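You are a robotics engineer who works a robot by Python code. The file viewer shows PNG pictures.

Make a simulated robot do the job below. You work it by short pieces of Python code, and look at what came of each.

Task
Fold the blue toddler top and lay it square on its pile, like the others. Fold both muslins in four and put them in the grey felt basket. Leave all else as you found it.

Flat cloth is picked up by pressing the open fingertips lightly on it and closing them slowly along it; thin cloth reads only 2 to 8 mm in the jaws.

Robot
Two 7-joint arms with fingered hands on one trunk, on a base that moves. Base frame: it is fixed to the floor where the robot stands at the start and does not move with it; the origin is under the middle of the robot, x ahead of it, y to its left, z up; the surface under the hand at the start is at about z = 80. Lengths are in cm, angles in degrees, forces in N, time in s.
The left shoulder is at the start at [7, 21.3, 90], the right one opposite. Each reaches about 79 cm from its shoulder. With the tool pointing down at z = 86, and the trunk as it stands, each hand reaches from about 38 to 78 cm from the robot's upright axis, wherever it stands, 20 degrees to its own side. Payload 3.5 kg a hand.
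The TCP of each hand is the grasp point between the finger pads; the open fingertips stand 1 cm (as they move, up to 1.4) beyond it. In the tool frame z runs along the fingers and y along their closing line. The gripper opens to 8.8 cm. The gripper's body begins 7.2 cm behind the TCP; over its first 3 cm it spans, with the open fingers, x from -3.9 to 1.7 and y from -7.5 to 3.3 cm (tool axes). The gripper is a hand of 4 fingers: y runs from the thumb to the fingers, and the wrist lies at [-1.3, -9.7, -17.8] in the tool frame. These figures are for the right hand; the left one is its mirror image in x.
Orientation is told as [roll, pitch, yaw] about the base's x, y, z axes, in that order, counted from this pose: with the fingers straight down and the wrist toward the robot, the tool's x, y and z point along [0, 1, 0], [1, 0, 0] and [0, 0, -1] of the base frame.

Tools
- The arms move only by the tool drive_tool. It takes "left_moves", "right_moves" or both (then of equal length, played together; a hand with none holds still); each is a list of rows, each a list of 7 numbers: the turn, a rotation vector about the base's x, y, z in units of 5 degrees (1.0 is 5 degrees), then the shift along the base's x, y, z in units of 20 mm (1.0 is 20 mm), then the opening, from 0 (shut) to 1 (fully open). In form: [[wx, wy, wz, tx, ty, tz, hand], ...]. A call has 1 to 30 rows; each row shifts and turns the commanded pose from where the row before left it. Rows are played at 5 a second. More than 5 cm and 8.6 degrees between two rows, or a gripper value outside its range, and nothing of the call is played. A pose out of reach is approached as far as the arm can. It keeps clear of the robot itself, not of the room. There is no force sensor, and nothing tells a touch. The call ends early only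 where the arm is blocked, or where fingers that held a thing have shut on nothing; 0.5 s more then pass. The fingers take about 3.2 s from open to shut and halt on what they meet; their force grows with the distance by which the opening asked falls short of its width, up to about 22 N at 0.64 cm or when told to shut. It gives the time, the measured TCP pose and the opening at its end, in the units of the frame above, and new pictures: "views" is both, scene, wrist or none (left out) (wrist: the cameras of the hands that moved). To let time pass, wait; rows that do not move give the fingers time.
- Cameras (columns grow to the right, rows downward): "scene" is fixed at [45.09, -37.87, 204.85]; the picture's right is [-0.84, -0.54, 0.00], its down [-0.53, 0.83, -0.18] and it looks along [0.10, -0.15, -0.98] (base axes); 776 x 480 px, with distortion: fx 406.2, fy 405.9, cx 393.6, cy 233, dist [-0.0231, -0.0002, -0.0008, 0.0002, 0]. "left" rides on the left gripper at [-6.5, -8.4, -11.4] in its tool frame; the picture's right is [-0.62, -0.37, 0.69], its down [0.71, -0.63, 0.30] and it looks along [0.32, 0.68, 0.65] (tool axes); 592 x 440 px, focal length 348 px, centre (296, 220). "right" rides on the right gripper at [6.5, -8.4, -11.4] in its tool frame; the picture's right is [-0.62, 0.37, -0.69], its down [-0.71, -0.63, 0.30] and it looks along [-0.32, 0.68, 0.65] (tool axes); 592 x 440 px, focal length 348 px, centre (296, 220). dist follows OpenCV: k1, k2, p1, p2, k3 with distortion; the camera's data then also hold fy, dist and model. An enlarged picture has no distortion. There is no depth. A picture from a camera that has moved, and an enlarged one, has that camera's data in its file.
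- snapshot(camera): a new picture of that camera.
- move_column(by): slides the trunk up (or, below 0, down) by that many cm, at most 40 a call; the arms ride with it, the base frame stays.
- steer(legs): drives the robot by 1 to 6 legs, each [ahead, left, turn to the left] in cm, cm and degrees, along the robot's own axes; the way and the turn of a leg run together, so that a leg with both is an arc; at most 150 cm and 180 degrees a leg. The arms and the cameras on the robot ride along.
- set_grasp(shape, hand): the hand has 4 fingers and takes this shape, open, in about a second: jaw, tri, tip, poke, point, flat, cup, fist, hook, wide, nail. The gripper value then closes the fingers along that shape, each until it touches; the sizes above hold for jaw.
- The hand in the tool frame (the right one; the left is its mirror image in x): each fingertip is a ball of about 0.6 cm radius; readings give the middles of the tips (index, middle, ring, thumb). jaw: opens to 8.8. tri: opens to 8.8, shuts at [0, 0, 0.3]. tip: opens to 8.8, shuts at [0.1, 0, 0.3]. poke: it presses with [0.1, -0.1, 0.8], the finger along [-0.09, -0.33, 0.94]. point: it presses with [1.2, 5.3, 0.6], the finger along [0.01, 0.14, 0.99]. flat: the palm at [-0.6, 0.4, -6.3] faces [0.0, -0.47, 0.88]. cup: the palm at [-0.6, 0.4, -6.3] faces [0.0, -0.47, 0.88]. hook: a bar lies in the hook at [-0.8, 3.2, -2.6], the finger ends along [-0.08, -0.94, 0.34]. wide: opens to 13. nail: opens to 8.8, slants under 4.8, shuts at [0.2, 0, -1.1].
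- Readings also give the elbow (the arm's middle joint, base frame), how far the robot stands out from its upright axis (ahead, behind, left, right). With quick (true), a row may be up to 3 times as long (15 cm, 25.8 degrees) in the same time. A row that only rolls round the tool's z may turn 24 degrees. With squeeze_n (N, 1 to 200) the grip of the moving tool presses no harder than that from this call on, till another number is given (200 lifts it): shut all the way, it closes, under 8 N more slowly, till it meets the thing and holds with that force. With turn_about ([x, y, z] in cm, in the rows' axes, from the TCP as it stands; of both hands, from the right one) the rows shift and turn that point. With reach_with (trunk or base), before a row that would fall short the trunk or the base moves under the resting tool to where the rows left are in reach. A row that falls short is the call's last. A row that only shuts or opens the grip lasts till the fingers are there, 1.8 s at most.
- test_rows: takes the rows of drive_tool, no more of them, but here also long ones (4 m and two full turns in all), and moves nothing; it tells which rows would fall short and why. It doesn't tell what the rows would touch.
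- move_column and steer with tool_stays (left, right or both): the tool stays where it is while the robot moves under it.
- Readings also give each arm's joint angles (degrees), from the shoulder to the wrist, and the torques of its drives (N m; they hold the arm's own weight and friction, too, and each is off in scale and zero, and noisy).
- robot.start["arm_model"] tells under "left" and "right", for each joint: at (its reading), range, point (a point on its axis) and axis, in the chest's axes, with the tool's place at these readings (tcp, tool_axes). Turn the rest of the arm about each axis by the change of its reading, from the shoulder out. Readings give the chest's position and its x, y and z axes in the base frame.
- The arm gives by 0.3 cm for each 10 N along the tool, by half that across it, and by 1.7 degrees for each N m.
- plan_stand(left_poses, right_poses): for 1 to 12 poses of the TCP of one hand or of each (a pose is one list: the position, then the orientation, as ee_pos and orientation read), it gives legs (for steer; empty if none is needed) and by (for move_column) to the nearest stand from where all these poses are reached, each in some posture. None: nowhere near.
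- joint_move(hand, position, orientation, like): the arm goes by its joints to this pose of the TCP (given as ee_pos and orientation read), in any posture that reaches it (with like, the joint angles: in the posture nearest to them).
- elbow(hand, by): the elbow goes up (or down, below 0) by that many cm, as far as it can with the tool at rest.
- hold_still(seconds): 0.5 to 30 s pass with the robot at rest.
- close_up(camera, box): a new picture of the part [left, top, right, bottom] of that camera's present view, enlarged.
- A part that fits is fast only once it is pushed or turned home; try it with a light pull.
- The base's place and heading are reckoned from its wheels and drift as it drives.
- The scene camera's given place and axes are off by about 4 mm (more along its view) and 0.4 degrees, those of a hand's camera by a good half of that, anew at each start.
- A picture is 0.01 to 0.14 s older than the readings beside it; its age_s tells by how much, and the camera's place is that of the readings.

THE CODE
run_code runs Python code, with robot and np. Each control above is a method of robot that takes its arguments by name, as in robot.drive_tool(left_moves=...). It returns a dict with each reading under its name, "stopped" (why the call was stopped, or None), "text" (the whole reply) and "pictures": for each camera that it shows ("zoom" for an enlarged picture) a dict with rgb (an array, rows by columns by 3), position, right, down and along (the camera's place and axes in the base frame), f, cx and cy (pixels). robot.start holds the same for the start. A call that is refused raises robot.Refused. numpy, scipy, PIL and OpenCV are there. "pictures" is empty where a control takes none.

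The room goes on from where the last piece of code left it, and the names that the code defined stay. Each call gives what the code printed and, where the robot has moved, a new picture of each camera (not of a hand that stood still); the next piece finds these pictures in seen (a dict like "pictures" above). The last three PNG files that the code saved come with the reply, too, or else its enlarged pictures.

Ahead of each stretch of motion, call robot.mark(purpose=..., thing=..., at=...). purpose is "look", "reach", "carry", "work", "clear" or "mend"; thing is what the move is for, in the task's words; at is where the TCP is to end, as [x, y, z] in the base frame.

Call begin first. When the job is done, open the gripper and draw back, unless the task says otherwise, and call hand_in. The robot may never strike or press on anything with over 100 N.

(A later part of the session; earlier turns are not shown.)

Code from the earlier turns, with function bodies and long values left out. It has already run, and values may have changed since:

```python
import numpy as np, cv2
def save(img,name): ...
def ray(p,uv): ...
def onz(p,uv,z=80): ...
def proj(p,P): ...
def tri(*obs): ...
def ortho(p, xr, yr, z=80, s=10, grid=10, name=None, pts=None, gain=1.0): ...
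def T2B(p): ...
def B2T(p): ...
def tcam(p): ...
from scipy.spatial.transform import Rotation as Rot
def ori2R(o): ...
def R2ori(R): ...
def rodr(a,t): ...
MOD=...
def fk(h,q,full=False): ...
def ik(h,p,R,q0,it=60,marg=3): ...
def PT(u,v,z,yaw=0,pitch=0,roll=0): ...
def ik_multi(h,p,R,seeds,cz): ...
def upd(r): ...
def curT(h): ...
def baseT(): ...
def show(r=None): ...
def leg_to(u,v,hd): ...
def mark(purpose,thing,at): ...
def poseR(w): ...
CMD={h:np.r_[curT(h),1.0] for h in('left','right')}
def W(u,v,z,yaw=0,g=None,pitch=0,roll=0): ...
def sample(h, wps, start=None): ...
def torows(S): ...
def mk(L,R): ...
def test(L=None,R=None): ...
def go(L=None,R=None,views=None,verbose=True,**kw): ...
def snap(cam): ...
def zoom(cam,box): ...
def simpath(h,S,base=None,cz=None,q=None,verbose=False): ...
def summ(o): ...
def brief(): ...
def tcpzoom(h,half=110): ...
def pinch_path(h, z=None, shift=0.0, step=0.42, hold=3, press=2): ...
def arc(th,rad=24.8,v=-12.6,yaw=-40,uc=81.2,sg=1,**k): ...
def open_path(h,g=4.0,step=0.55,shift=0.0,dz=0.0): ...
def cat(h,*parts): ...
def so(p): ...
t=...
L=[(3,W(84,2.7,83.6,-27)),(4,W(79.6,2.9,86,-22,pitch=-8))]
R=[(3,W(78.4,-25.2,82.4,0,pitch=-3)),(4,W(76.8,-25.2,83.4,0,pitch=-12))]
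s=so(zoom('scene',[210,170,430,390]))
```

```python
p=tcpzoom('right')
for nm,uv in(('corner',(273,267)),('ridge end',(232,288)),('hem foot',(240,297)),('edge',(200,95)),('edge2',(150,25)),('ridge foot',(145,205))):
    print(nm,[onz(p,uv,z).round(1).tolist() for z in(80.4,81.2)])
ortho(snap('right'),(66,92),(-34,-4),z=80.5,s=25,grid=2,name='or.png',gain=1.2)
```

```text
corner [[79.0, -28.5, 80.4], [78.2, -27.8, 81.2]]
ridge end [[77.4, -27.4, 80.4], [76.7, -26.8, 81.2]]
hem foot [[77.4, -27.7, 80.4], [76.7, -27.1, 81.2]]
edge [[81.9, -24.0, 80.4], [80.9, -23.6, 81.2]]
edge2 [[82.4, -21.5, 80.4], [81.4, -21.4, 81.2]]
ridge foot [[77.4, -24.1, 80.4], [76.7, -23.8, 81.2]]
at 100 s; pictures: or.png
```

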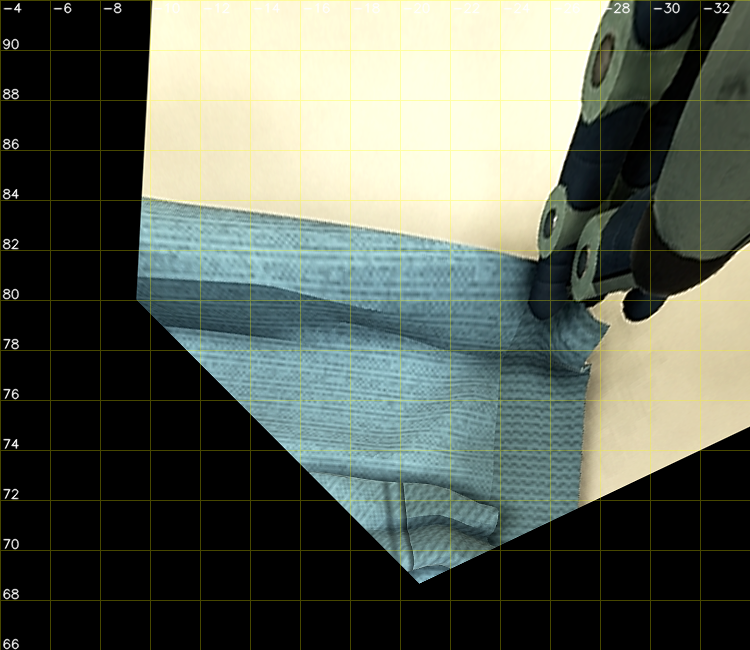

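```python
mark('mend','blue toddler top',[78.7,-24.6,81.4])
R=[(4,W(78.2,-24.8,84.3,0,2.4,pitch=-3)),(3,W(79.6,-24.6,83.8,0,4.0,pitch=5)),(4,W(79.4,-24.6,81.4,0,4.0,pitch=8))]
r=go(None,R,verbose=False);brief()
a=tcpzoom('right')
r=go(None,pinch_path('right',None,shift=-0.4,hold=5),verbose=False,squeeze_n=8);brief()
b=tcpzoom('right')
```

```text
left err [0.05 0.19 0.03 0.1  0.3  0.  ] z 86.03 gap 0.23 tau [13.84, 0.47, 3.66, -2.13, -0.53, 0.53, 0.13] tips [[-1.03, 0.97, 0.41], [0.78, 0.19, 0.09], [2.28, 0.19, 0.02], [-0.38, 0.03, -0.12]]
  right err [ 0.04  0.12  0.08  0.   -0.2   0.  ] z 81.48 gap 4.0 tau [17.3, 0.55, 2.45, -0.62, -0.17, 0.29, -0.04] tips [[0.5, 2.55, 0.26], [-0.93, 2.58, 0.36], [-2.29, 2.64, 0.02], [0.05, -2.74, 0.17]]
  left err [0.07 0.2  0.02 0.1  0.3  0.  ] z 86.02 gap 0.23 tau [13.75, 0.54, 3.54, -1.61, -0.49, 0.58, 0.1] tips [[-1.03, 0.97, 0.41], [0.78, 0.19, 0.09], [2.28, 0.19, 0.02], [-0.38, 0.03, -0.12]]
  right err [ 0.    0.08 -0.01  0.   -0.1   0.  ] z 81.39 gap 0.7 tau [18.3, 0.47, 2.62, -1.08, -0.09, 0.35, -0.02] tips [[0.46, 0.91, 0.29], [-0.98, 0.91, 0.17], [-2.3, 0.5, 0.06], [0.1, -0.36, 0.12]]
at 107 s; pictures: scene, right, 144_zoom.png, 146_zoom.png
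```

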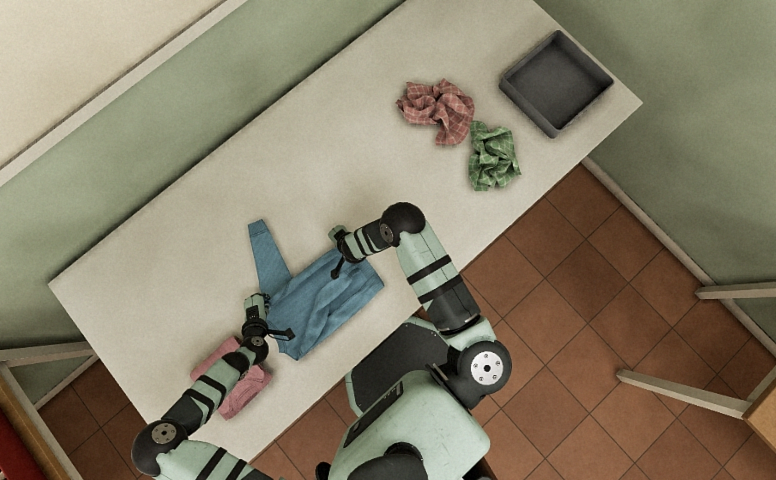

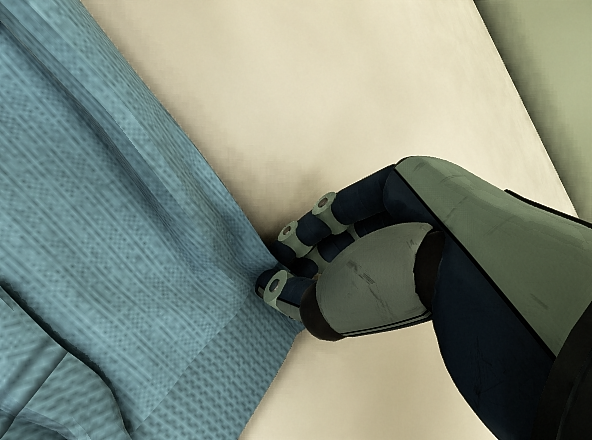

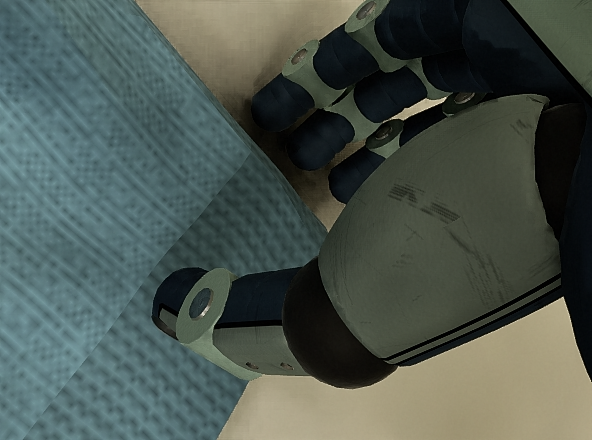

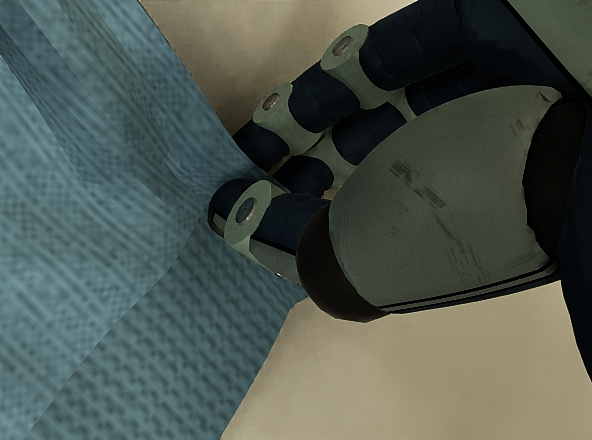

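```python
mark('work','blue toddler top',[74.6,3,82.6])
L=[(3,W(79.2,2.9,86,-22,pitch=-8)),(4,W(76.4,2.9,85,-20,pitch=-14)),(4,W(74.6,2.9,82.8,-18,pitch=-20))]
R=[(3,W(78.6,-24.7,83.2,0,pitch=-2)),(4,W(76,-24.8,83.6,0,pitch=-14)),(4,W(74.2,-24.8,82.4,0,pitch=-25))]
r=go(L,R,verbose=False);brief()
s=so(zoom('scene',[210,170,430,390]))
ortho(s,(55,112),(-35,20),z=80.5,s=14,grid=5,name='o.png',gain=1.2)
```

```text
left err [ 0.05  0.06 -0.06 -0.2   0.    0.1 ] z 82.74 gap 0.05 tau [11.8, 0.23, 2.11, -0.41, -0.8, 0.46, 0.08] tips [[-1.04, 1.11, 0.38], [0.92, 0.18, 0.13], [2.3, 0.14, -0.02], [-0.37, 0.17, -0.05]]
  right err [-0.    0.13  0.04  0.   -0.    0.1 ] z 82.44 gap 0.6 tau [15.89, 0.72, 1.16, 1.03, -0.12, 0.65, 0.0] tips [[0.46, 0.91, 0.29], [-0.98, 0.91, 0.17], [-2.3, 0.4, -0.02], [0.06, -0.3, 0.12]]
at 111 s; pictures: scene, right, left, o.png
```

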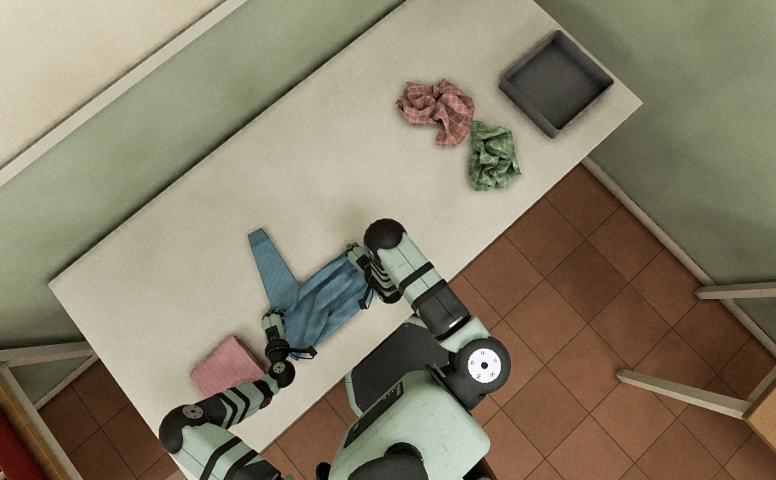

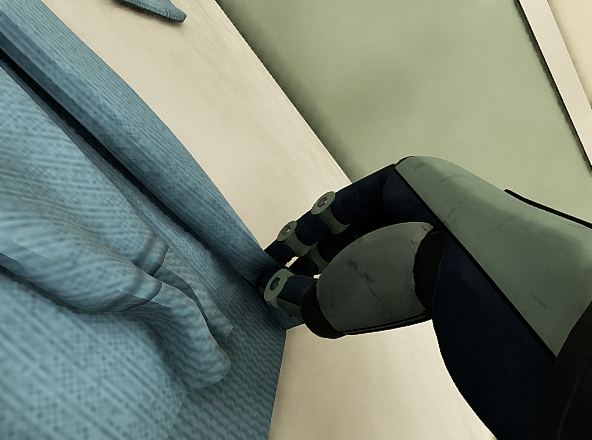

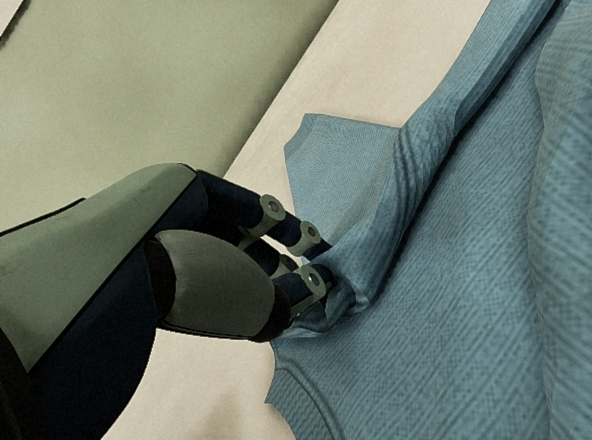

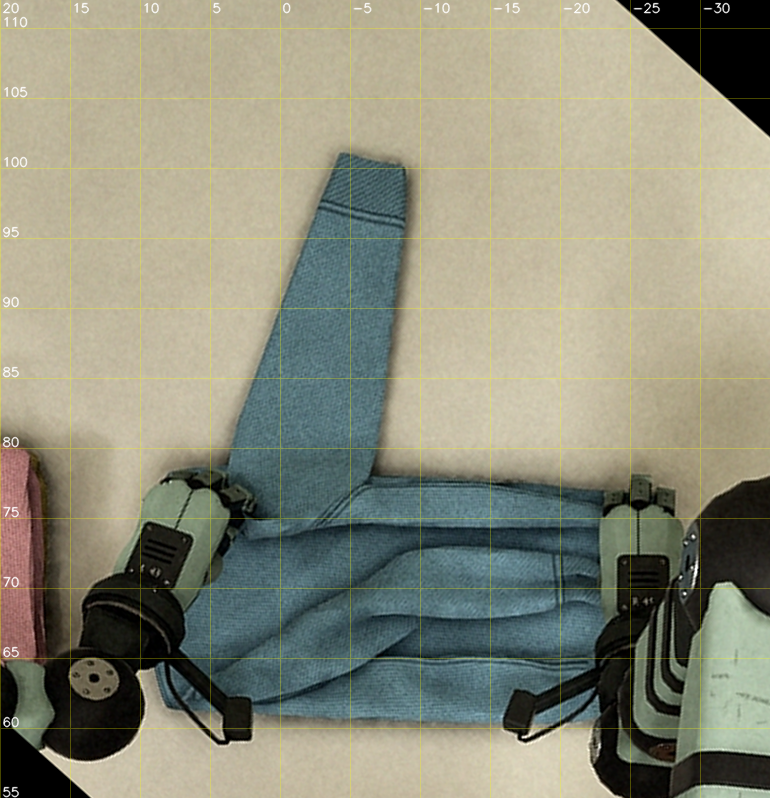

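```python
Rp=[(4,W(76,-25,86,0,3,pitch=-10)),(10,W(94,-8,85,-5,4.2,pitch=0)),(4,W(97.4,-6.3,80.9,-8)),(5,W(94,-8,89,5)),(6,W(80,-13,99,30)),(6,W(68,-19,91,55)),(4,W(66,-20.5,83,62))]
for base,cz in (((28.5,4,0),125),((31,4,0),125),((33,4,0),125),((31,4,0),120),((33,8,0),125),((31,8,0),125)):
    print(base,cz,summ(simpath('right',sample('right',Rp),base=np.array(base),cz=cz)),'| L',summ(simpath('left',np.array([CMD['left']]*3),base=np.array(base),cz=cz))[:20])
```

```text
(28.5, 4, 0) 125 maxerr 0.2 bad [] qmin [ 68. -22. -47.  11. -71. -25. -84.] qmax [125.   7. -20. 119.   2.  83.  39.] | L maxerr 0.0 bad [] qm
(31, 4, 0) 125 maxerr 0.0 bad [] qmin [ 82. -22. -48.  41. -68.  -9. -91.] qmax [128.  11. -15. 125.   5.  88.  30.] | L maxerr 0.0 bad [] qm
(33, 4, 0) 125 maxerr 0.0 bad [] qmin [ 81. -22. -53.  52. -66.  -2. -97.] qmax [130.  15. -11. 130.   7.  92.  36.] | L maxerr 0.0 bad [] qm
(31, 4, 0) 120 maxerr 8.6 bad [3, 4, 5, 6, 7, 8] qmin [ 79. -22. -37.  54. -62.  -7. -95.] qmax [139.  14. -12. 130.  82.  95. 126.] | L maxerr 0.0 bad [] qm
(33, 8, 0) 125 maxerr 8.4 bad [3, 4, 5, 9, 10, 11, 12, 13, 14, 15, 16, 17, 18, 19, 20, 21, 22, 23, 24, 25, 26, 27, 28, 29, 30, 31, 32, 33, 34, 35, 36, 37, 38, 39] qmin [   4.  -22. -146.   40.  -82.   32.   24.] qmax [ 76. -13. -40. 131.  82. 114. 170.] | L maxerr 0.0 bad [] qm
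(31, 8, 0) 125 maxerr 0.0 bad [] qmin [ 74. -22. -65.  46. -77.  -5. -90.] qmax [123.  12. -24. 121.  -2.  90.  35.] | L maxerr 0.0 bad [] qm
at 111 s; pictures: none, as the robot has not moved
```

```python
mark('clear','blue toddler top',[76,-25,87])
R=cat('right',[(2,W(73.9,-24.8,82.0,0,pitch=-25))],lambda:open_path('right',2.6,shift=-0.8),[(3,W(72.7,-25.6,84.5,0,3.4,pitch=-18)),(5,W(78,-24,87.5,0,4.3,pitch=0))])
r=go(None,R,verbose=False);brief()
mark('reach','blue toddler top',[97.4,-6.3,81])
lg=leg_to(31,4,0);print(lg)
r=upd(robot.steer(legs=[lg],tool_stays='left'));show(r)
for h in CMD: CMD[h][:6]=curT(h)
R=[(8,W(96.3,-6.6,84,-8,4.3))]
t=test(None,R)
if 'short' not in t['text']:
    r=go(None,R,verbose=False);brief()
    ortho(snap('right'),(84,108),(-18,6),z=80.5,s=25,grid=2,name='or.png',gain=1.1)
    s=so(zoom('scene',[210,170,430,390]))
    ortho(s,(55,112),(-35,20),z=80.5,s=14,grid=5,name='o.png',gain=1.2)
```

```text
left err [ 0.06  0.06 -0.05 -0.2   0.    0.1 ] z 82.75 gap 0.05 tau [12.01, 0.53, 2.07, -0.19, -0.75, 0.38, 0.11] tips [[-1.04, 1.11, 0.38], [0.92, 0.18, 0.13], [2.3, 0.14, -0.02], [-0.37, 0.17, -0.05]]
  right err [-0.02  0.15  0.08 -0.2   0.    0.  ] z 87.58 gap 4.28 tau [16.81, -0.16, 3.32, -0.33, -0.27, 0.57, 0.0] tips [[0.53, 2.76, 0.36], [-1.03, 2.72, 0.29], [-2.32, 2.83, 0.02], [-0.05, -2.76, 0.21]]
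[2.5, 11.9, -0.4]
t 117.4 base [30.8  4.2 -0.5] chest z 124.77
  left [ 74.58   3.    82.78 -18.2  -19.9    0.2 ] gap 0.05 q [76.7, 12.4, 38.8, 106.4, -23.8, 71.6, -73.4] tau [12.43, 0.35, 3.55, 0.51, -0.63, 0.39, 0.14] elb [ 66.  30. 116.]
     tips [[-1.04, 1.11, 0.38], [0.92, 0.18, 0.13], [2.3, 0.14, -0.02], [-0.37, 0.17, -0.05]]
  right [ 80.38 -12.3   87.54  -0.7    0.     0.  ] gap 4.28 q [104.9, 24.1, 35.5, 110.0, 31.7, 38.0, -14.5] tau [17.26, 0.17, 3.59, -0.51, -0.23, 0.47, -0.01] elb [ 65. -28. 130.]
     tips [[0.53, 2.76, 0.36], [-1.03, 2.72, 0.29], [-2.32, 2.83, 0.02], [-0.05, -2.76, 0.21]]
right_moves 8 max step cm 3.2 deg 1.3
every row is in reach
right fingertips at the last pose, as now bent (base frame): [[93.6, -32.8, 83.7], [93.0, -34.2, 83.7], [92.6, -35.4, 84.0], [88.4, -31.1, 83.8]]
  left err [0.02 0.08 0.01 0.   0.   0.  ] z 82.79 gap 0.05 tau [11.66, 0.5, 3.63, 0.39, -0.62, 0.43, 0.12] tips [[-1.04, 1.11, 0.38], [0.92, 0.18, 0.13], [2.3, 0.14, -0.02], [-0.37, 0.17, -0.05]]
  right err [-0.02  0.05 -0.03 -0.    0.    0.2 ] z 83.97 gap 4.28 tau [22.27, 0.47, 2.63, -2.97, -0.32, 0.53, 0.03] tips [[0.53, 2.76, 0.36], [-1.03, 2.72, 0.29], [-2.32, 2.83, 0.02], [-0.05, -2.76, 0.21]]
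at 120 s; pictures: scene, right, or.png, o.png
```

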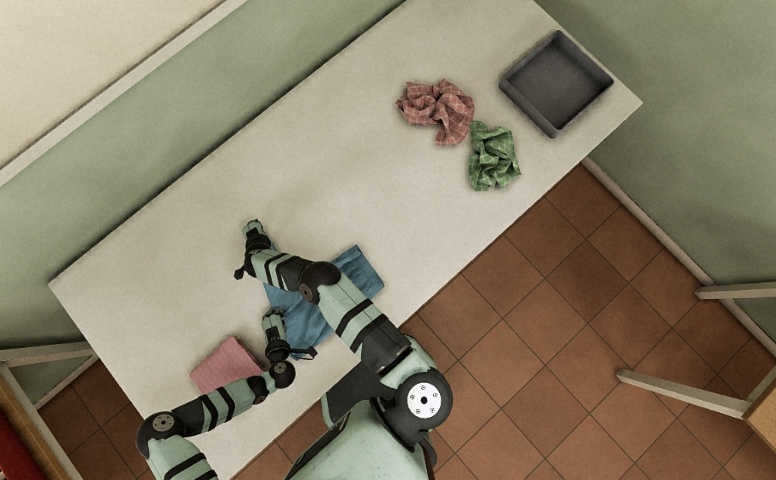

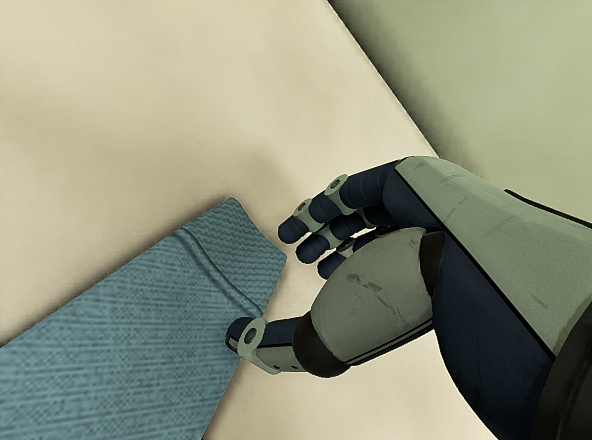

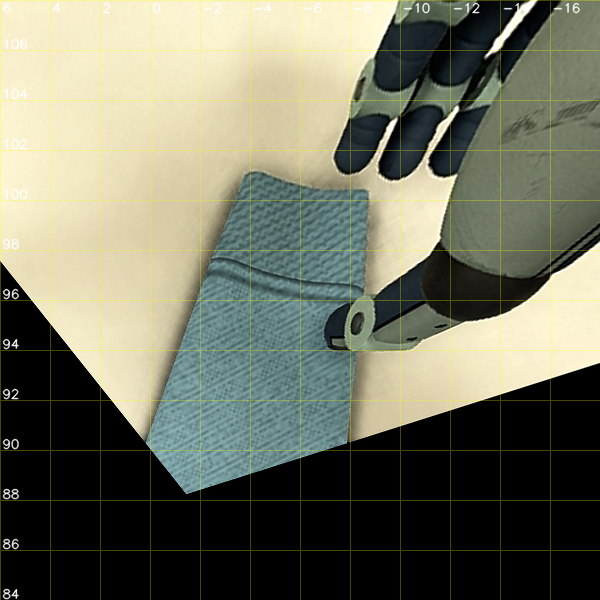

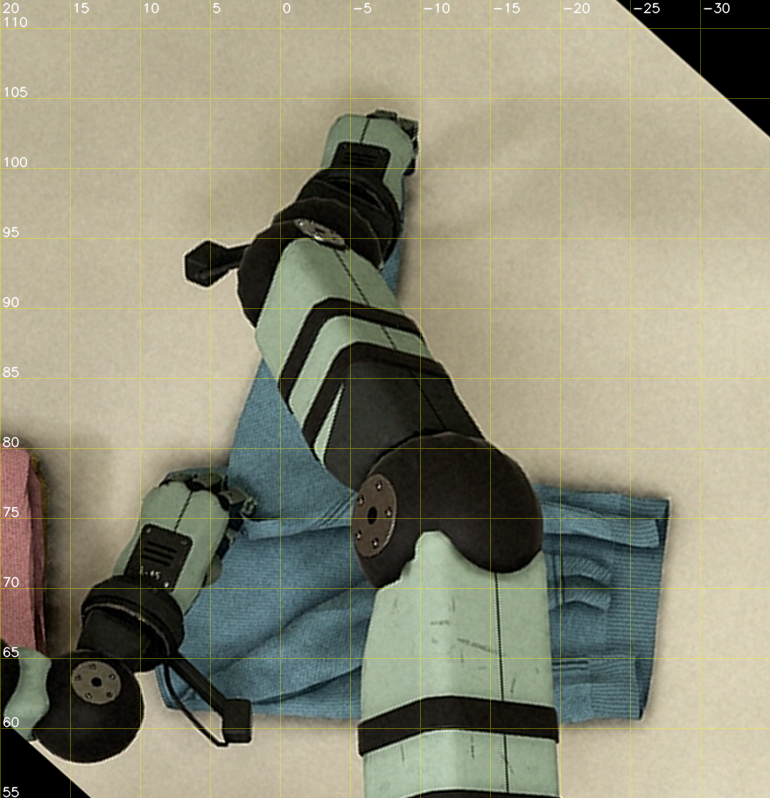

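```python
mark('work','blue toddler top',[95.8,-5,81])
r=go(None,[(5,W(97.1,-5.2,80.85,-11,4.3))],verbose=False);brief()
r=go(None,pinch_path('right',None,shift=-0.7,hold=5),verbose=False,squeeze_n=8);brief()
b=tcpzoom('right')
```

```text
left err [-0.04  0.06  0.04  0.   -0.1   0.  ] z 82.82 gap 0.05 tau [11.22, 0.89, 3.94, 0.25, -0.49, 0.33, 0.11] tips [[-1.04, 1.11, 0.38], [0.92, 0.18, 0.13], [2.3, 0.14, -0.02], [-0.37, 0.17, -0.05]]
  right err [ 0.15 -0.01  0.33  0.2  -0.4  -0.1 ] z 81.18 gap 4.3 tau [17.61, -0.13, 1.59, -1.89, -0.24, -0.01, 0.02] tips [[0.53, 2.76, 0.36], [-1.03, 2.72, 0.29], [-2.32, 2.83, 0.02], [-0.02, -2.96, 0.18]]
  left err [-0.01  0.08  0.03  0.   -0.1   0.  ] z 82.81 gap 0.05 tau [11.74, 0.6, 3.76, 0.57, -0.58, 0.4, 0.12] tips [[-1.04, 1.11, 0.38], [0.92, 0.18, 0.13], [2.3, 0.14, -0.02], [-0.37, 0.17, -0.05]]
  right err [ 0.2   0.03  0.29  0.2  -0.4   0.  ] z 81.14 gap 1.0 tau [16.39, -0.38, 1.85, -1.38, 0.02, -0.38, -0.06] tips [[0.46, 0.83, 0.15], [-0.85, 0.92, 0.19], [-2.34, 0.61, 0.05], [0.11, -0.46, 0.0]]
at 125 s; pictures: scene, right, 160_zoom.png
```

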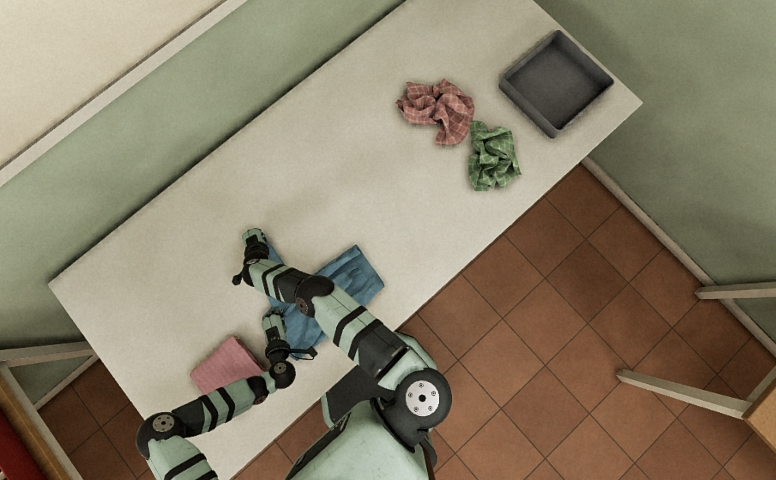

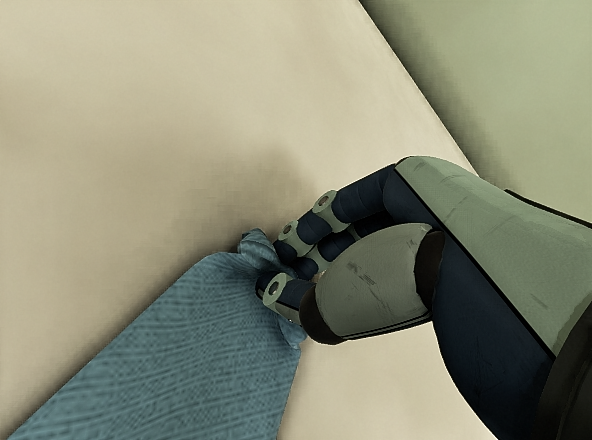

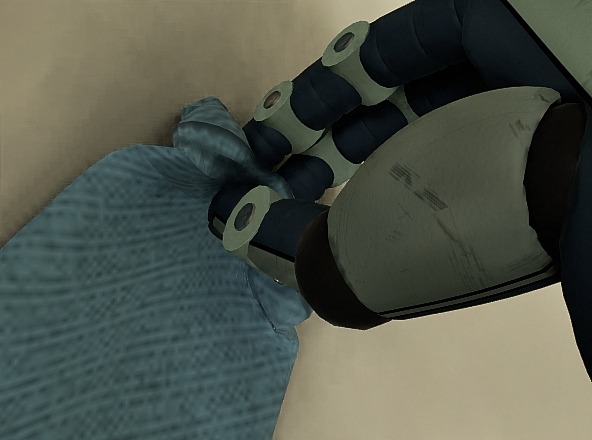

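```python
mark('work','blue toddler top',[68,-18.5,84])
R=[(3,W(95,-5.1,84,-9)),(3,W(92.5,-5.9,88.7,-2)),(3,W(87.6,-8.4,93.7,10)),(4,W(80.6,-11.8,95.8,27)),(4,W(73,-15.6,93.2,44,pitch=-8)),(4,W(68.8,-17.7,87.6,56,pitch=-15)),(3,W(67.8,-18.3,84.5,60,pitch=-20))]
t=test(None,R)
if 'short' not in t['text']:
    r=go(None,R,verbose=False);brief()
    s=so(zoom('scene',[240,210,420,380]))
    ortho(s,(52,92),(-35,20),z=81,s=16,grid=5,name='o.png',gain=1.2)
    save(snap('left')['rgb'],'l.png')
```

```text
right_moves 24 max step cm 2.7 deg 5.0
every row is in reach
right fingertips at the last pose, as now bent (base frame): [[60.6, -34.9, 84.6], [61.6, -35.8, 84.6], [62.4, -37.1, 84.7], [60.0, -36.0, 84.4]]
  left err [ 0.01 -0.05 -0.01  0.    0.    0.  ] z 82.77 gap 0.05 tau [11.75, 0.54, 3.7, 0.03, -0.51, 0.62, 0.07] tips [[-1.04, 1.11, 0.38], [0.92, 0.18, 0.13], [2.3, 0.14, -0.02], [-0.37, 0.17, -0.05]]
  right err [-0.05 -0.06  0.07 -0.2  -0.   -0.1 ] z 84.57 gap 0.6 tau [10.68, 0.33, 2.56, 1.38, -0.86, -0.15, 0.05] tips [[0.47, 0.86, 0.36], [-0.91, 0.69, 0.19], [-2.27, 0.24, -0.02], [0.09, -0.44, 0.09]]
at 130 s; pictures: scene, right, o.png, l.png
```

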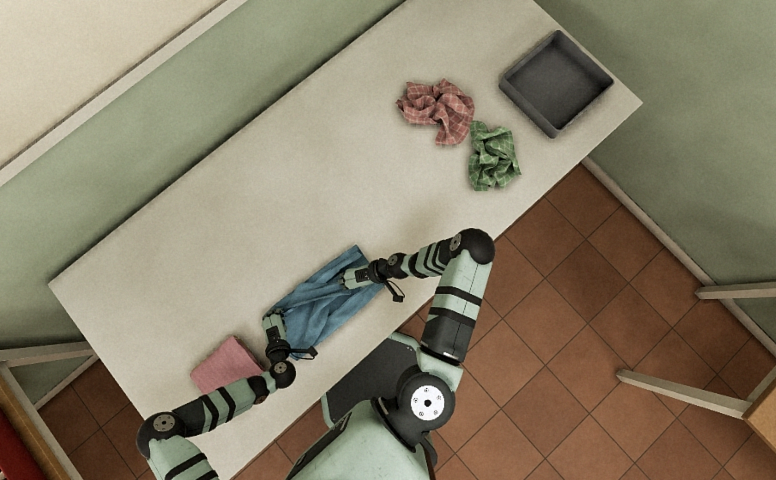

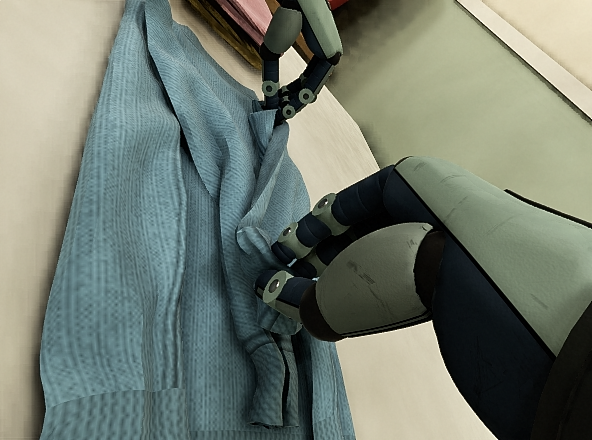

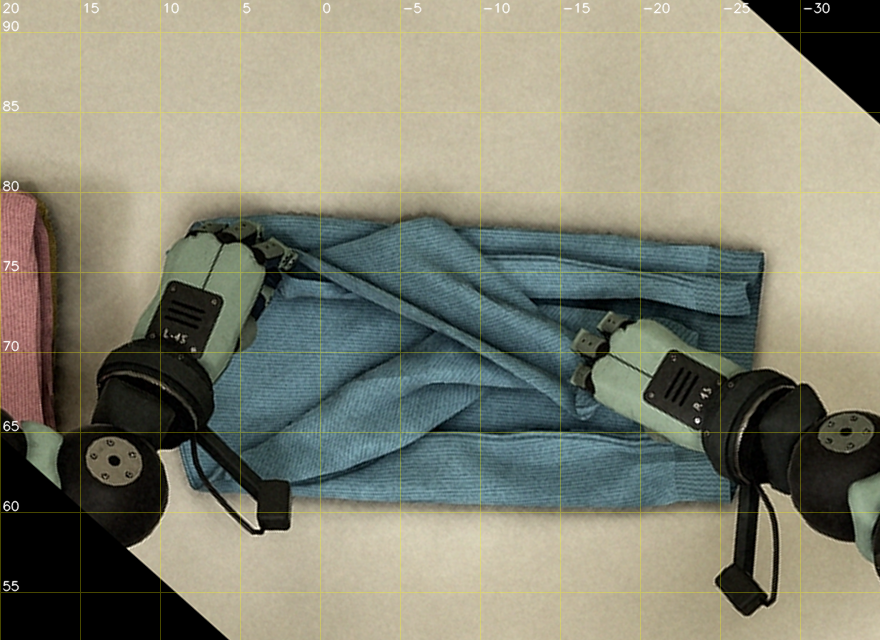

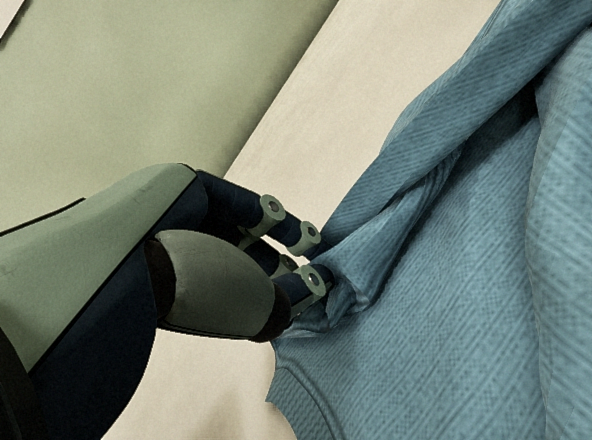

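```python
mark('clear','blue toddler top',[70,10,89])
R=cat('right',[(3,W(67.2,-18.4,82.9,60,pitch=-20))],lambda:open_path('right',3.2,shift=-0.9),[(3,W(66,-21,86,58,3.6,pitch=-14)),(6,W(68,-28,89,45,4,pitch=0))])
L=cat('left',[(3,W(74.3,2.7,82.4,-18,pitch=-20))],lambda:open_path('left',2.6,shift=-0.9),[(4,W(72.4,4.2,86,-20,3,pitch=-14)),(6,W(71,11,89.5,-35,4,pitch=0))])
t=test(L,R)
if 'short' not in t['text']:
    r=go(L,R,verbose=False,squeeze_n=8);brief()
    s=so(zoom('scene',[240,210,420,380]))
    ortho(s,(52,92),(-35,20),z=81,s=16,grid=5,name='o.png',gain=1.2)
```

```text
left_moves 18 max step cm 1.8 deg 4.7
right_moves 18 max step cm 1.8 deg 4.3
every row is in reach
left fingertips at the last pose, as now bent (base frame): [[71.4, -9.9, 89.1], [72.3, -8.0, 89.4], [73.3, -7.0, 89.5], [71.2, -8.7, 89.5]]
right fingertips at the last pose, as now bent (base frame): [[58.4, -44.4, 88.7], [59.0, -45.6, 88.8], [59.3, -47.1, 89.0], [57.6, -45.3, 88.9]]
  left err [0.01 0.03 0.04 0.2  0.1  0.  ] z 89.54 gap 3.9 tau [11.39, 2.1, 4.86, 0.78, -0.51, 0.29, 0.05] tips [[-0.51, 2.62, 0.38], [1.02, 2.55, 0.24], [2.28, 2.61, 0.02], [0.01, -2.62, 0.12]]
  right err [-0.01 -0.01  0.01  0.1  -0.1   0.  ] z 89.01 gap 3.88 tau [9.65, -5.28, 3.63, 0.75, -0.96, -0.01, -0.04] tips [[0.55, 2.6, 0.22], [-0.88, 2.58, 0.23], [-2.44, 2.61, -0.03], [-0.01, -2.56, 0.24]]
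at 134 s; pictures: scene, right, left, o.png
```

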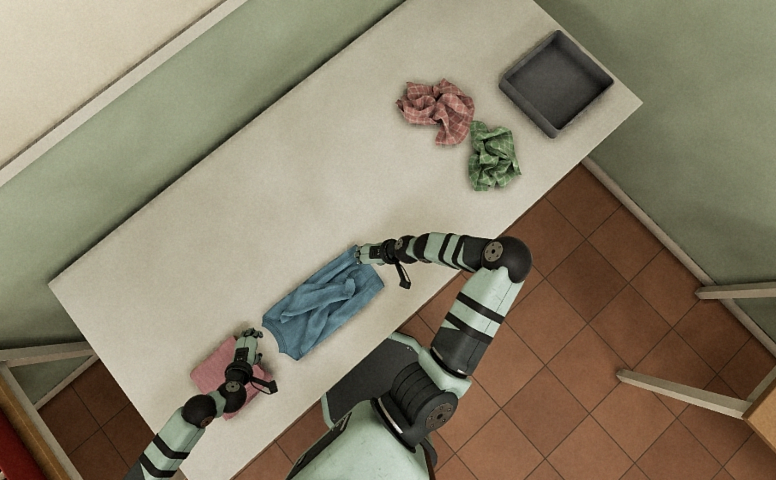

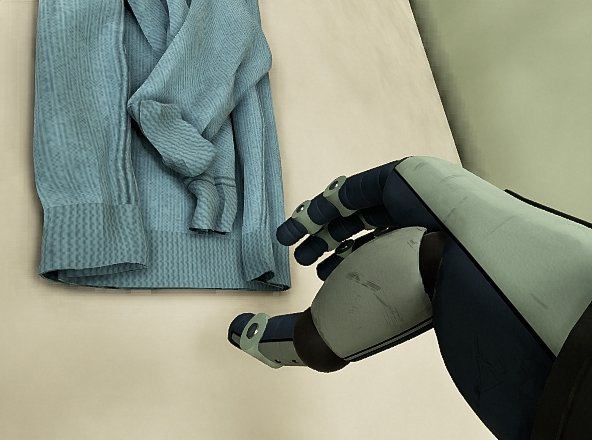

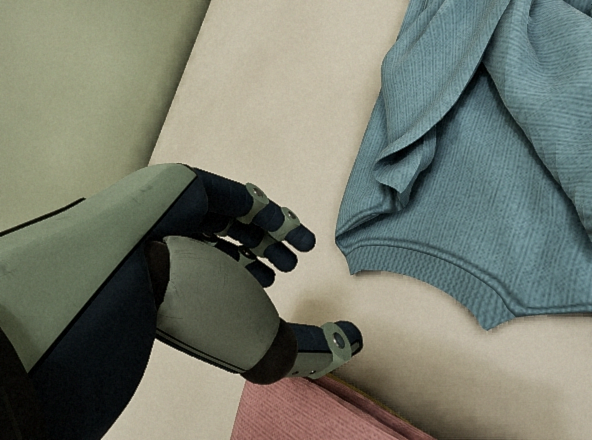

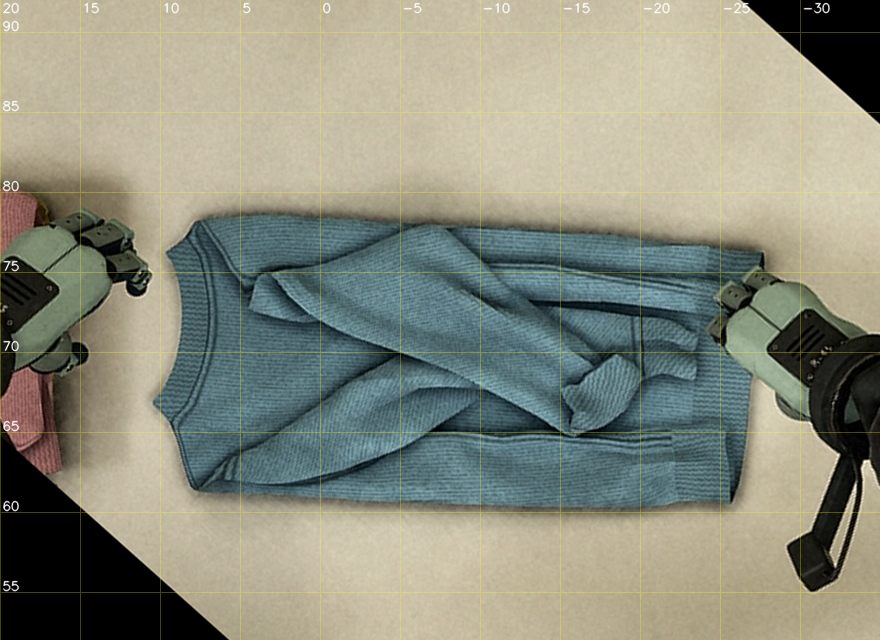

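```python
def rot2(a): a=np.radians(a);return np.array([[np.cos(a),-np.sin(a)],[np.sin(a),np.cos(a)]])
def turn_paths(pl,pr,yl,yr,zl,zr,H0,H1,ang,n,gl=1.5,gr=1.5):
    pl=np.array(pl,float);pr=np.array(pr,float);pl1=np.array(H1)+rot2(ang)@(pl-np.array(H0))
    Ls=[];Rs=[]
    for k in range(n+1):
        t=k/n;t=t*t*(3-2*t)*0.6+t*0.4
        a=pl+(pl1-pl)*t;b=a+rot2(ang*t)@(pr-pl)
        Ls.append(W(a[0],a[1],zl,yl+ang*t,gl));Rs.append(W(b[0],b[1],zr,yr+ang*t,gr))
    return np.array(Ls),np.array(Rs)
def plan(vc,uh):
    Ls,Rs=turn_paths((70,5.5),(63,-19),8,62,80.9,81,(68.5,-26.7),(uh,vc),-87.6,16)
    out={}
    for h,S,sg in(('left',Ls,1),('right',Rs,-1)):
        v=vc+sg*6.7;y=-sg*22
        a=sample(h,[(6,S[0])]);
        b=sample(h,[(4,S[-1]+np.array([0,0,5,0,0,0,0])),(8,W(uh+33,v,81,y,pitch=10)),(6,W(uh+17,v,97,y,pitch=-10)),(6,W(uh+2,v,84,y,pitch=-30)),(4,W(46.5,v,81.5,y,pitch=-45)),(5,W(50,v,103,y,pitch=-30)),(8,W(72,26+sg*6.7,100,y,pitch=-30)),(6,W(63.5,26+sg*6.7,86,y,pitch=-45))],start=S[-1])
        out[h]=np.vstack([a,S[1:],b[1:]])
    return out
pl=plan(3,45.5)
for bu in (12,16,20):
  for bv in (4,12):
    for cz in (112,118,125):
        res=[simpath(h,pl[h],base=np.array([bu,bv,0]),cz=cz) for h in('left','right')]
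        print(bu,bv,cz,[(round(o[:,0].max(),1),np.where(o[:,0]>0.3)[0].tolist()[:14]) for o in res])
```

```text
12 4 112 [(np.float64(11.5), [21, 22, 23, 24, 25, 26, 27, 35, 36, 43, 44, 45, 46, 48]), (np.float64(9.8), [43, 44, 45, 46, 47, 48, 49, 50, 51, 52, 53, 54, 55, 56])]
12 4 118 [(np.float64(16.5), [19, 20, 21, 22, 23, 24, 25, 26, 27, 28, 48, 49, 50, 51]), (np.float64(7.4), [22, 23, 24, 25, 26, 52, 53, 54, 55, 56, 57, 58, 59])]
12 4 125 [(np.float64(26.8), [17, 18, 19, 20, 21, 22, 23, 24, 25, 26, 27, 28, 29, 30]), (np.float64(4.2), [34, 49, 50, 51, 52, 54, 55, 56])]
12 12 112 [(np.float64(25.4), [19, 20, 21, 22, 23, 24, 25, 26, 27, 28, 29, 36, 37, 38]), (np.float64(7.7), [43, 44, 45, 46, 47, 52, 53, 54, 55, 56, 57])]
12 12 118 [(np.float64(27.4), [17, 18, 19, 20, 21, 22, 23, 24, 25, 26, 27, 28, 29, 30]), (np.float64(6.9), [53, 54, 55, 56, 57])]
12 12 125 [(np.float64(43.5), [15, 16, 17, 18, 19, 20, 21, 22, 23, 24, 25, 26, 27, 28]), (np.float64(4.3), [54, 55, 56, 57])]
16 4 112 [(np.float64(12.4), [42, 43, 44, 45, 46, 47, 48, 49, 50, 51, 52, 53, 54, 55]), (np.float64(13.0), [21, 22, 23, 24, 25, 26, 42, 43, 44, 45, 46, 47, 48, 49])]
16 4 118 [(np.float64(9.2), [43, 44, 47, 48, 49, 50, 51, 52, 53, 54, 55, 56, 57, 58]), (np.float64(10.5), [20, 21, 22, 23, 24, 25, 26, 27, 42, 43, 44, 47, 48, 49])]
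16 4 125 [(np.float64(6.6), [20, 21, 22, 23, 24, 25, 26, 32, 35, 52, 53, 54, 55, 56]), (np.float64(6.8), [53, 54, 55, 56, 57, 58])]
16 12 112 [(np.float64(9.6), [44, 45, 46, 47, 48, 49, 50, 51, 52, 53, 54, 55, 56, 57]), (np.float64(10.4), [15, 16, 17, 42, 43, 44, 45, 46, 47, 48, 51, 52, 53, 54])]
16 12 118 [(np.float64(23.1), [20, 21, 22, 23, 24, 25, 26, 31, 32, 35, 36, 37, 38, 39]), (np.float64(9.3), [42, 43, 44, 45, 52, 53, 54, 55, 56, 57, 58])]
16 12 125 [(np.float64(32.7), [18, 19, 20, 21, 22, 23, 24, 25, 26, 27, 28, 29, 43, 44]), (np.float64(6.6), [53, 54, 55, 56, 57, 58])]
20 4 112 [(np.float64(13.8), [41, 42, 43, 44, 45, 46, 47, 48, 49, 50, 51, 52, 53, 54]), (np.float64(15.2), [12, 13, 14, 15, 16, 18, 19, 20, 21, 22, 23, 24, 25, 26])]
20 4 118 [(np.float64(11.3), [41, 42, 43, 44, 45, 46, 47, 48, 49, 50, 51, 52, 53, 54]), (np.float64(12.7), [17, 18, 19, 20, 21, 22, 23, 24, 25, 26, 27, 41, 42, 43])]
20 4 125 [(np.float64(7.8), [46, 47, 48, 49, 50, 51, 52, 53, 54, 55, 56, 57, 58, 59]), (np.float64(8.8), [25, 26, 46, 47, 48, 49, 50, 51, 52, 53, 54, 55, 56, 57])]
20 12 112 [(np.float64(9.3), [43, 44, 45, 46, 47, 48, 49, 50, 51, 52, 53, 54, 55, 56]), (np.float64(17.9), [13, 14, 15, 16, 17, 18, 41, 42, 43, 44, 45, 46, 47, 48])]
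20 12 118 [(np.float64(6.6), [43, 44, 45, 46, 47, 48, 49, 50, 51, 52, 53, 54, 55, 56]), (np.float64(13.8), [21, 22, 23, 24, 25, 26, 27, 31, 32, 33, 34, 35, 36, 37])]
20 12 125 [(np.float64(4.5), [21, 22, 23, 43, 44, 47, 48, 49, 50, 51, 52, 53, 54, 55]), (np.float64(8.9), [42, 53, 54, 55, 56, 57, 58, 59])]
at 134 s; pictures: none, as the robot has not moved
```

```python
def ik(h,p,R,q0,it=60,marg=3):
    m=MOD[h];q=np.array(q0,float);lo=m['rng'][:,0]+marg;hi=m['rng'][:,1]-marg
    q=np.clip(q,lo,hi)
    for k in range(it):
        pp,RR,Ps,As=fk(h,q,True)
        e=np.r_[p-pp,20*Rot.from_matrix(R@RR.T).as_rotvec()]
        n=np.linalg.norm(e)
        if n<0.05 and k>3: break
        J=np.vstack([np.cross(As,pp-Ps).T,20*As.T])
        es=e*min(1,8/max(n,1e-9))
        g=np.clip(25-(q-lo),0,None)**2-np.clip(25-(hi-q),0,None)**2
        g=g/625*4
        act=np.ones(7,bool)
        for _ in range(3):
            Ja=J*act;Jp=Ja.T@np.linalg.inv(Ja@Ja.T+0.5*np.eye(6))
            dq=np.degrees(Jp@es)
            if k<4: dq=dq+(np.eye(7)-Jp@Ja)@(g*act)
            bad=((q<=lo+1e-6)&(dq<0))|((q>=hi-1e-6)&(dq>0))
            if not (bad&act).any(): break
            act&=~bad
        q=np.clip(q+dq,lo,hi)
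    pp,RR,Ps,As=fk(h,q,True)
    return q,np.linalg.norm(np.r_[p-pp,20*Rot.from_matrix(R@RR.T).as_rotvec()]),Ps
def plan(vc,uh,pile=True):
    Ls,Rs=turn_paths((70,5.5),(63,-19),0,88,80.9,81,(68.5,-26.7),(uh,vc),-87.6,12)
    Ls[:,3]=np.linspace(0,-25,len(Ls));Ls[:,4]=-20;Rs[:,3]=np.linspace(80,15,len(Rs))
    out={}
    for h,S,sg in(('left',Ls,1),('right',Rs,-1)):
        v=vc+sg*6.7;y=-sg*22
        a=sample(h,[(4,S[0])]);
        w=[(2,S[-1]+np.array([0,0,5,0,0,0,0])),(6,W(uh+32.5,v,81,y,pitch=8)),(4,W(uh+17,v,97,y,pitch=-5)),(4,W(uh+2,v,84,y,pitch=-22)),(2,W(uh+1,v,81.5,y,pitch=-20)),(4,W(uh+14,v,102,y,pitch=-15))]
        if pile: w+=[(5,W(74,26+sg*6.7,102,y,pitch=-15)),(5,W(63.5,26+sg*6.7,86,y,pitch=-30))]
        out[h]=np.vstack([a,S[1:],sample(h,w,start=S[-1])[1:]])
    return out
for uh in (57,60):
  pl=plan(5,uh)
  for bu in (uh-32,uh-29):
    for bv in (4,10,15):
      for cz in (120,125):
        res=[simpath(h,pl[h],base=np.array([bu,bv,0]),cz=cz) for h in('left','right')]
        print(uh,bu,bv,cz,[(float(round(o[:,0].max(),1)),np.where(o[:,0]>0.3)[0].tolist()[:14]) for o in res])
```

```text
57 25 4 120 [(0.0, []), (0.0, [])]
57 25 4 125 [(0.0, []), (1.6, [37, 38, 39])]
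57 25 10 120 [(8.6, [38, 39, 40, 41, 42, 43, 44]), (1.2, [36, 47])]
57 25 10 125 [(0.1, []), (0.0, [])]
57 25 15 120 [(2.6, [31, 32, 33, 34, 35]), (1.6, [36, 47])]
57 25 15 125 [(23.9, [23, 24, 26, 27, 28, 29, 30, 31, 32, 33, 34, 35, 36, 37]), (0.0, [])]
57 28 4 120 [(1.8, [30, 36, 37]), (1.2, [36, 37, 38, 39])]
57 28 4 125 [(0.0, []), (0.0, [])]
57 28 10 120 [(8.2, [31, 32, 39, 40, 41, 42, 43, 44]), (2.7, [30, 31, 36, 37, 38, 46, 47])]
57 28 10 125 [(7.6, [39, 40, 41, 42, 43, 44]), (0.3, [])]
57 28 15 120 [(4.0, [31, 32, 33, 34, 35, 36]), (3.1, [30, 31, 36, 37, 38, 46, 47])]
57 28 15 125 [(5.7, [40, 41, 42, 43, 44]), (0.5, [37])]
60 28 4 120 [(0.0, []), (0.8, [46])]
60 28 4 125 [(0.0, []), (0.0, [])]
60 28 10 120 [(8.2, [38, 39, 40, 41, 42, 43, 44]), (2.7, [46, 47])]
60 28 10 125 [(0.1, []), (0.0, [])]
60 28 15 120 [(2.6, [31, 32, 33, 34, 35]), (3.1, [46, 47])]
60 28 15 125 [(12.5, [23, 24, 31]), (0.0, [])]
60 31 4 120 [(1.4, [30, 36, 37, 40]), (1.1, [36, 37, 38, 39])]
60 31 4 125 [(0.0, []), (1.5, [46])]
60 31 10 120 [(8.5, [3, 4, 5, 6, 31, 32, 39, 40, 41, 42, 43, 44, 45, 46]), (4.2, [30, 31, 36, 37, 38, 46, 47])]
60 31 10 125 [(0.0, []), (2.0, [46])]
60 31 15 120 [(4.0, [31, 32, 33, 34, 35, 42, 43, 44, 45, 46]), (5.3, [30, 31, 36, 37, 38, 39, 46, 47, 48])]
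60 31 15 125 [(5.4, [41, 42, 43, 44]), (2.3, [46])]
at 134 s; pictures: none, as the robot has not moved
```

```python
Ls,Rs=turn_paths((76.4,5.8),(62.6,-22.3),0,88,81.5,81.05,(68.5,-26.7),(60.5,4),-87.6,24,1.2,1.2)
Ls[:,3]=np.linspace(5,-38,len(Ls));Ls[:,4]=-20
Ls[:,0]+=0.95*np.cos(np.radians(Ls[:,3]));Ls[:,1]+=0.95*np.sin(np.radians(Ls[:,3]))
Rs[:,3]=88+(Rs[:,3]-88)*0.9
up=np.array([0,0,3.5,0,0,0,0])
L=[(8,Ls[0]+up),(4,Ls[0])];R=[(8,Rs[0]+up),(4,Rs[0])]
print(Ls[-1],Rs[-1])
t=test(np.vstack([sample('left',L),Ls[1:]]),np.vstack([sample('right',R),Rs[1:]]))
if 'short' not in t['text']:
    mark('reach','blue toddler top',Ls[0])
    r=go(L,R,verbose=False);brief()
    a=tcpzoom('left');b=tcpzoom('right')
```

```text
[ 94.05091986  -3.11699001  81.5        -38.         -20.           0.           0.13636364] [64.6490741  10.07907757 81.05        9.16        0.          0.          0.13636364]
left_moves 36 max step cm 1.7 deg 8.2
right_moves 36 max step cm 2.1 deg 7.9
rows -> [1, 2, 4, 5, 6, 7, 8, 10, 11, 12, 13, 14, 16, 17, 18, 19, 20, 22, 23, 24, 25, 26, 28, 29, 30, 31, 32, 34, 35, 36]
every row is in reach
left fingertips at the last pose, as now bent (base frame): [[91.0, -30.6, 82.0], [92.2, -29.7, 82.1], [93.2, -28.8, 82.4], [88.4, -26.3, 80.4]]
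right fingertips at the last pose, as now bent (base frame): [[67.6, -7.4, 80.8], [67.4, -8.8, 80.8], [67.3, -10.3, 81.1], [62.4, -7.3, 80.8]]
  left err [-0.02  0.03  0.05  0.   -0.1  -0.2 ] z 81.55 gap 1.3 tau [10.25, 0.28, 4.05, 0.95, -0.09, 0.42, 0.05] tips [[-0.51, 1.09, 0.3], [1.01, 1.15, 0.36], [2.28, 1.32, 0.0], [-0.09, -1.11, 0.19]]
  right err [ 0.    0.19  0.31  0.2  -0.4  -0.  ] z 81.36 gap 1.15 tau [9.6, -1.4, 1.44, -0.77, 0.04, 0.38, -0.06] tips [[0.49, 0.8, 0.22], [-0.84, 0.99, 0.23], [-2.35, 0.78, 0.03], [0.14, -0.57, 0.09]]
at 137 s; pictures: scene, right, left, 173_zoom.png, 174_zoom.png
```

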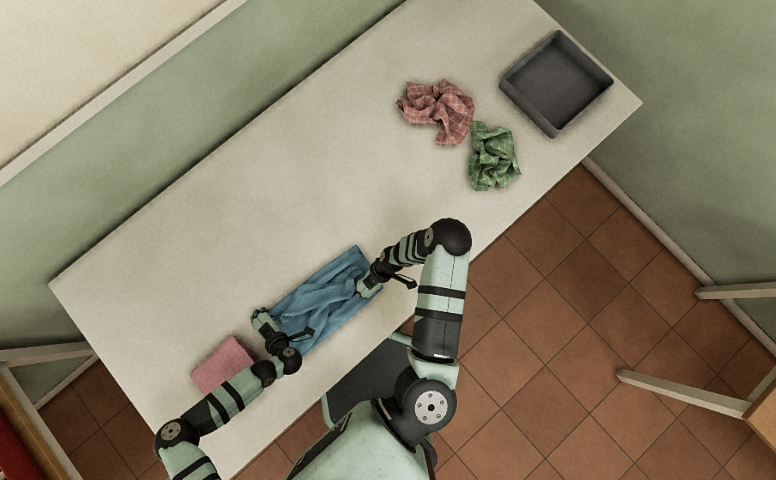

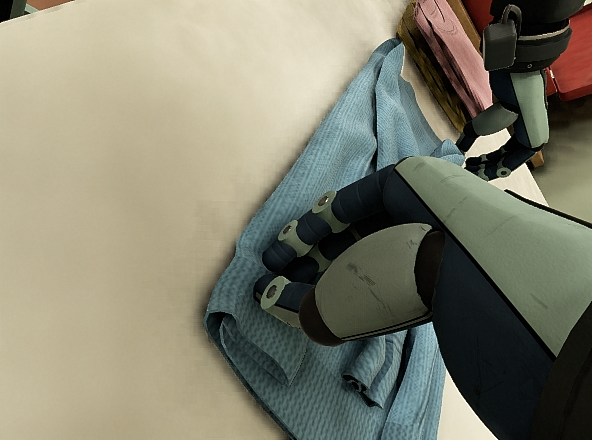

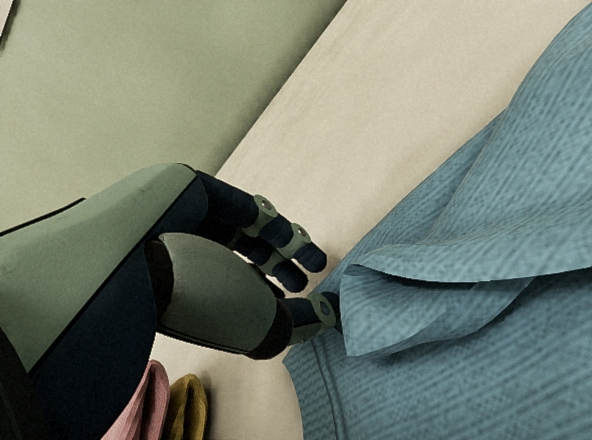

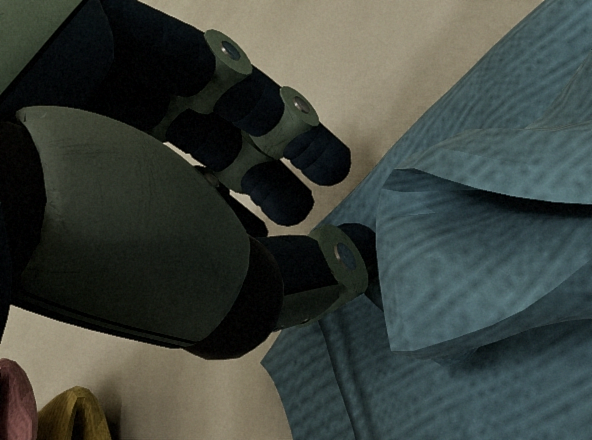

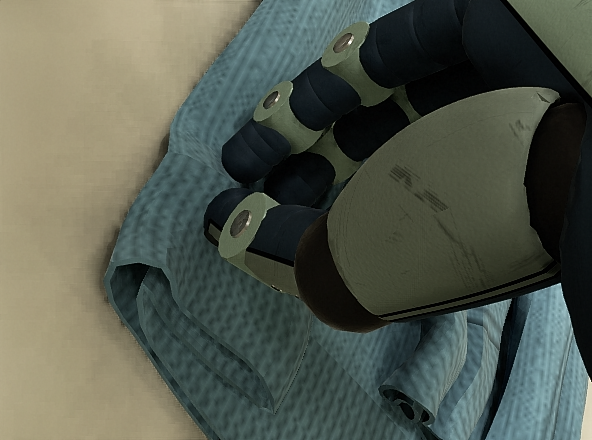

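```python
Ls[:,2]=81.2
mark('work','blue toddler top',Ls[-1])
r=go(np.vstack([CMD['left'],Ls[:11]]),np.vstack([CMD['right'],Rs[:11]]),verbose=False);brief()
s=so(zoom('scene',[210,190,420,390]))
ortho(s,(52,102),(-35,25),z=81,s=14,grid=5,name='o.png',gain=1.2)
```

```text
left err [-0.06  0.01  0.5  -0.08  0.   -0.2 ] z 81.7 gap 1.3 tau [10.57, 0.0, 2.08, -1.54, 0.13, -0.1, 0.04] tips [[-0.51, 1.09, 0.3], [1.01, 1.15, 0.36], [2.28, 1.32, 0.0], [-0.01, -1.34, 0.31]]
  right err [-0.04  0.07  0.41 -0.17 -0.1  -0.3 ] z 81.46 gap 0.95 tau [5.12, 0.72, 0.59, 2.36, 0.4, -0.26, 0.0] tips [[0.49, 0.82, 0.36], [-0.85, 0.88, 0.2], [-2.44, 0.56, 0.0], [-0.11, -0.99, 0.29]]
at 140 s; pictures: scene, right, left, o.png
```

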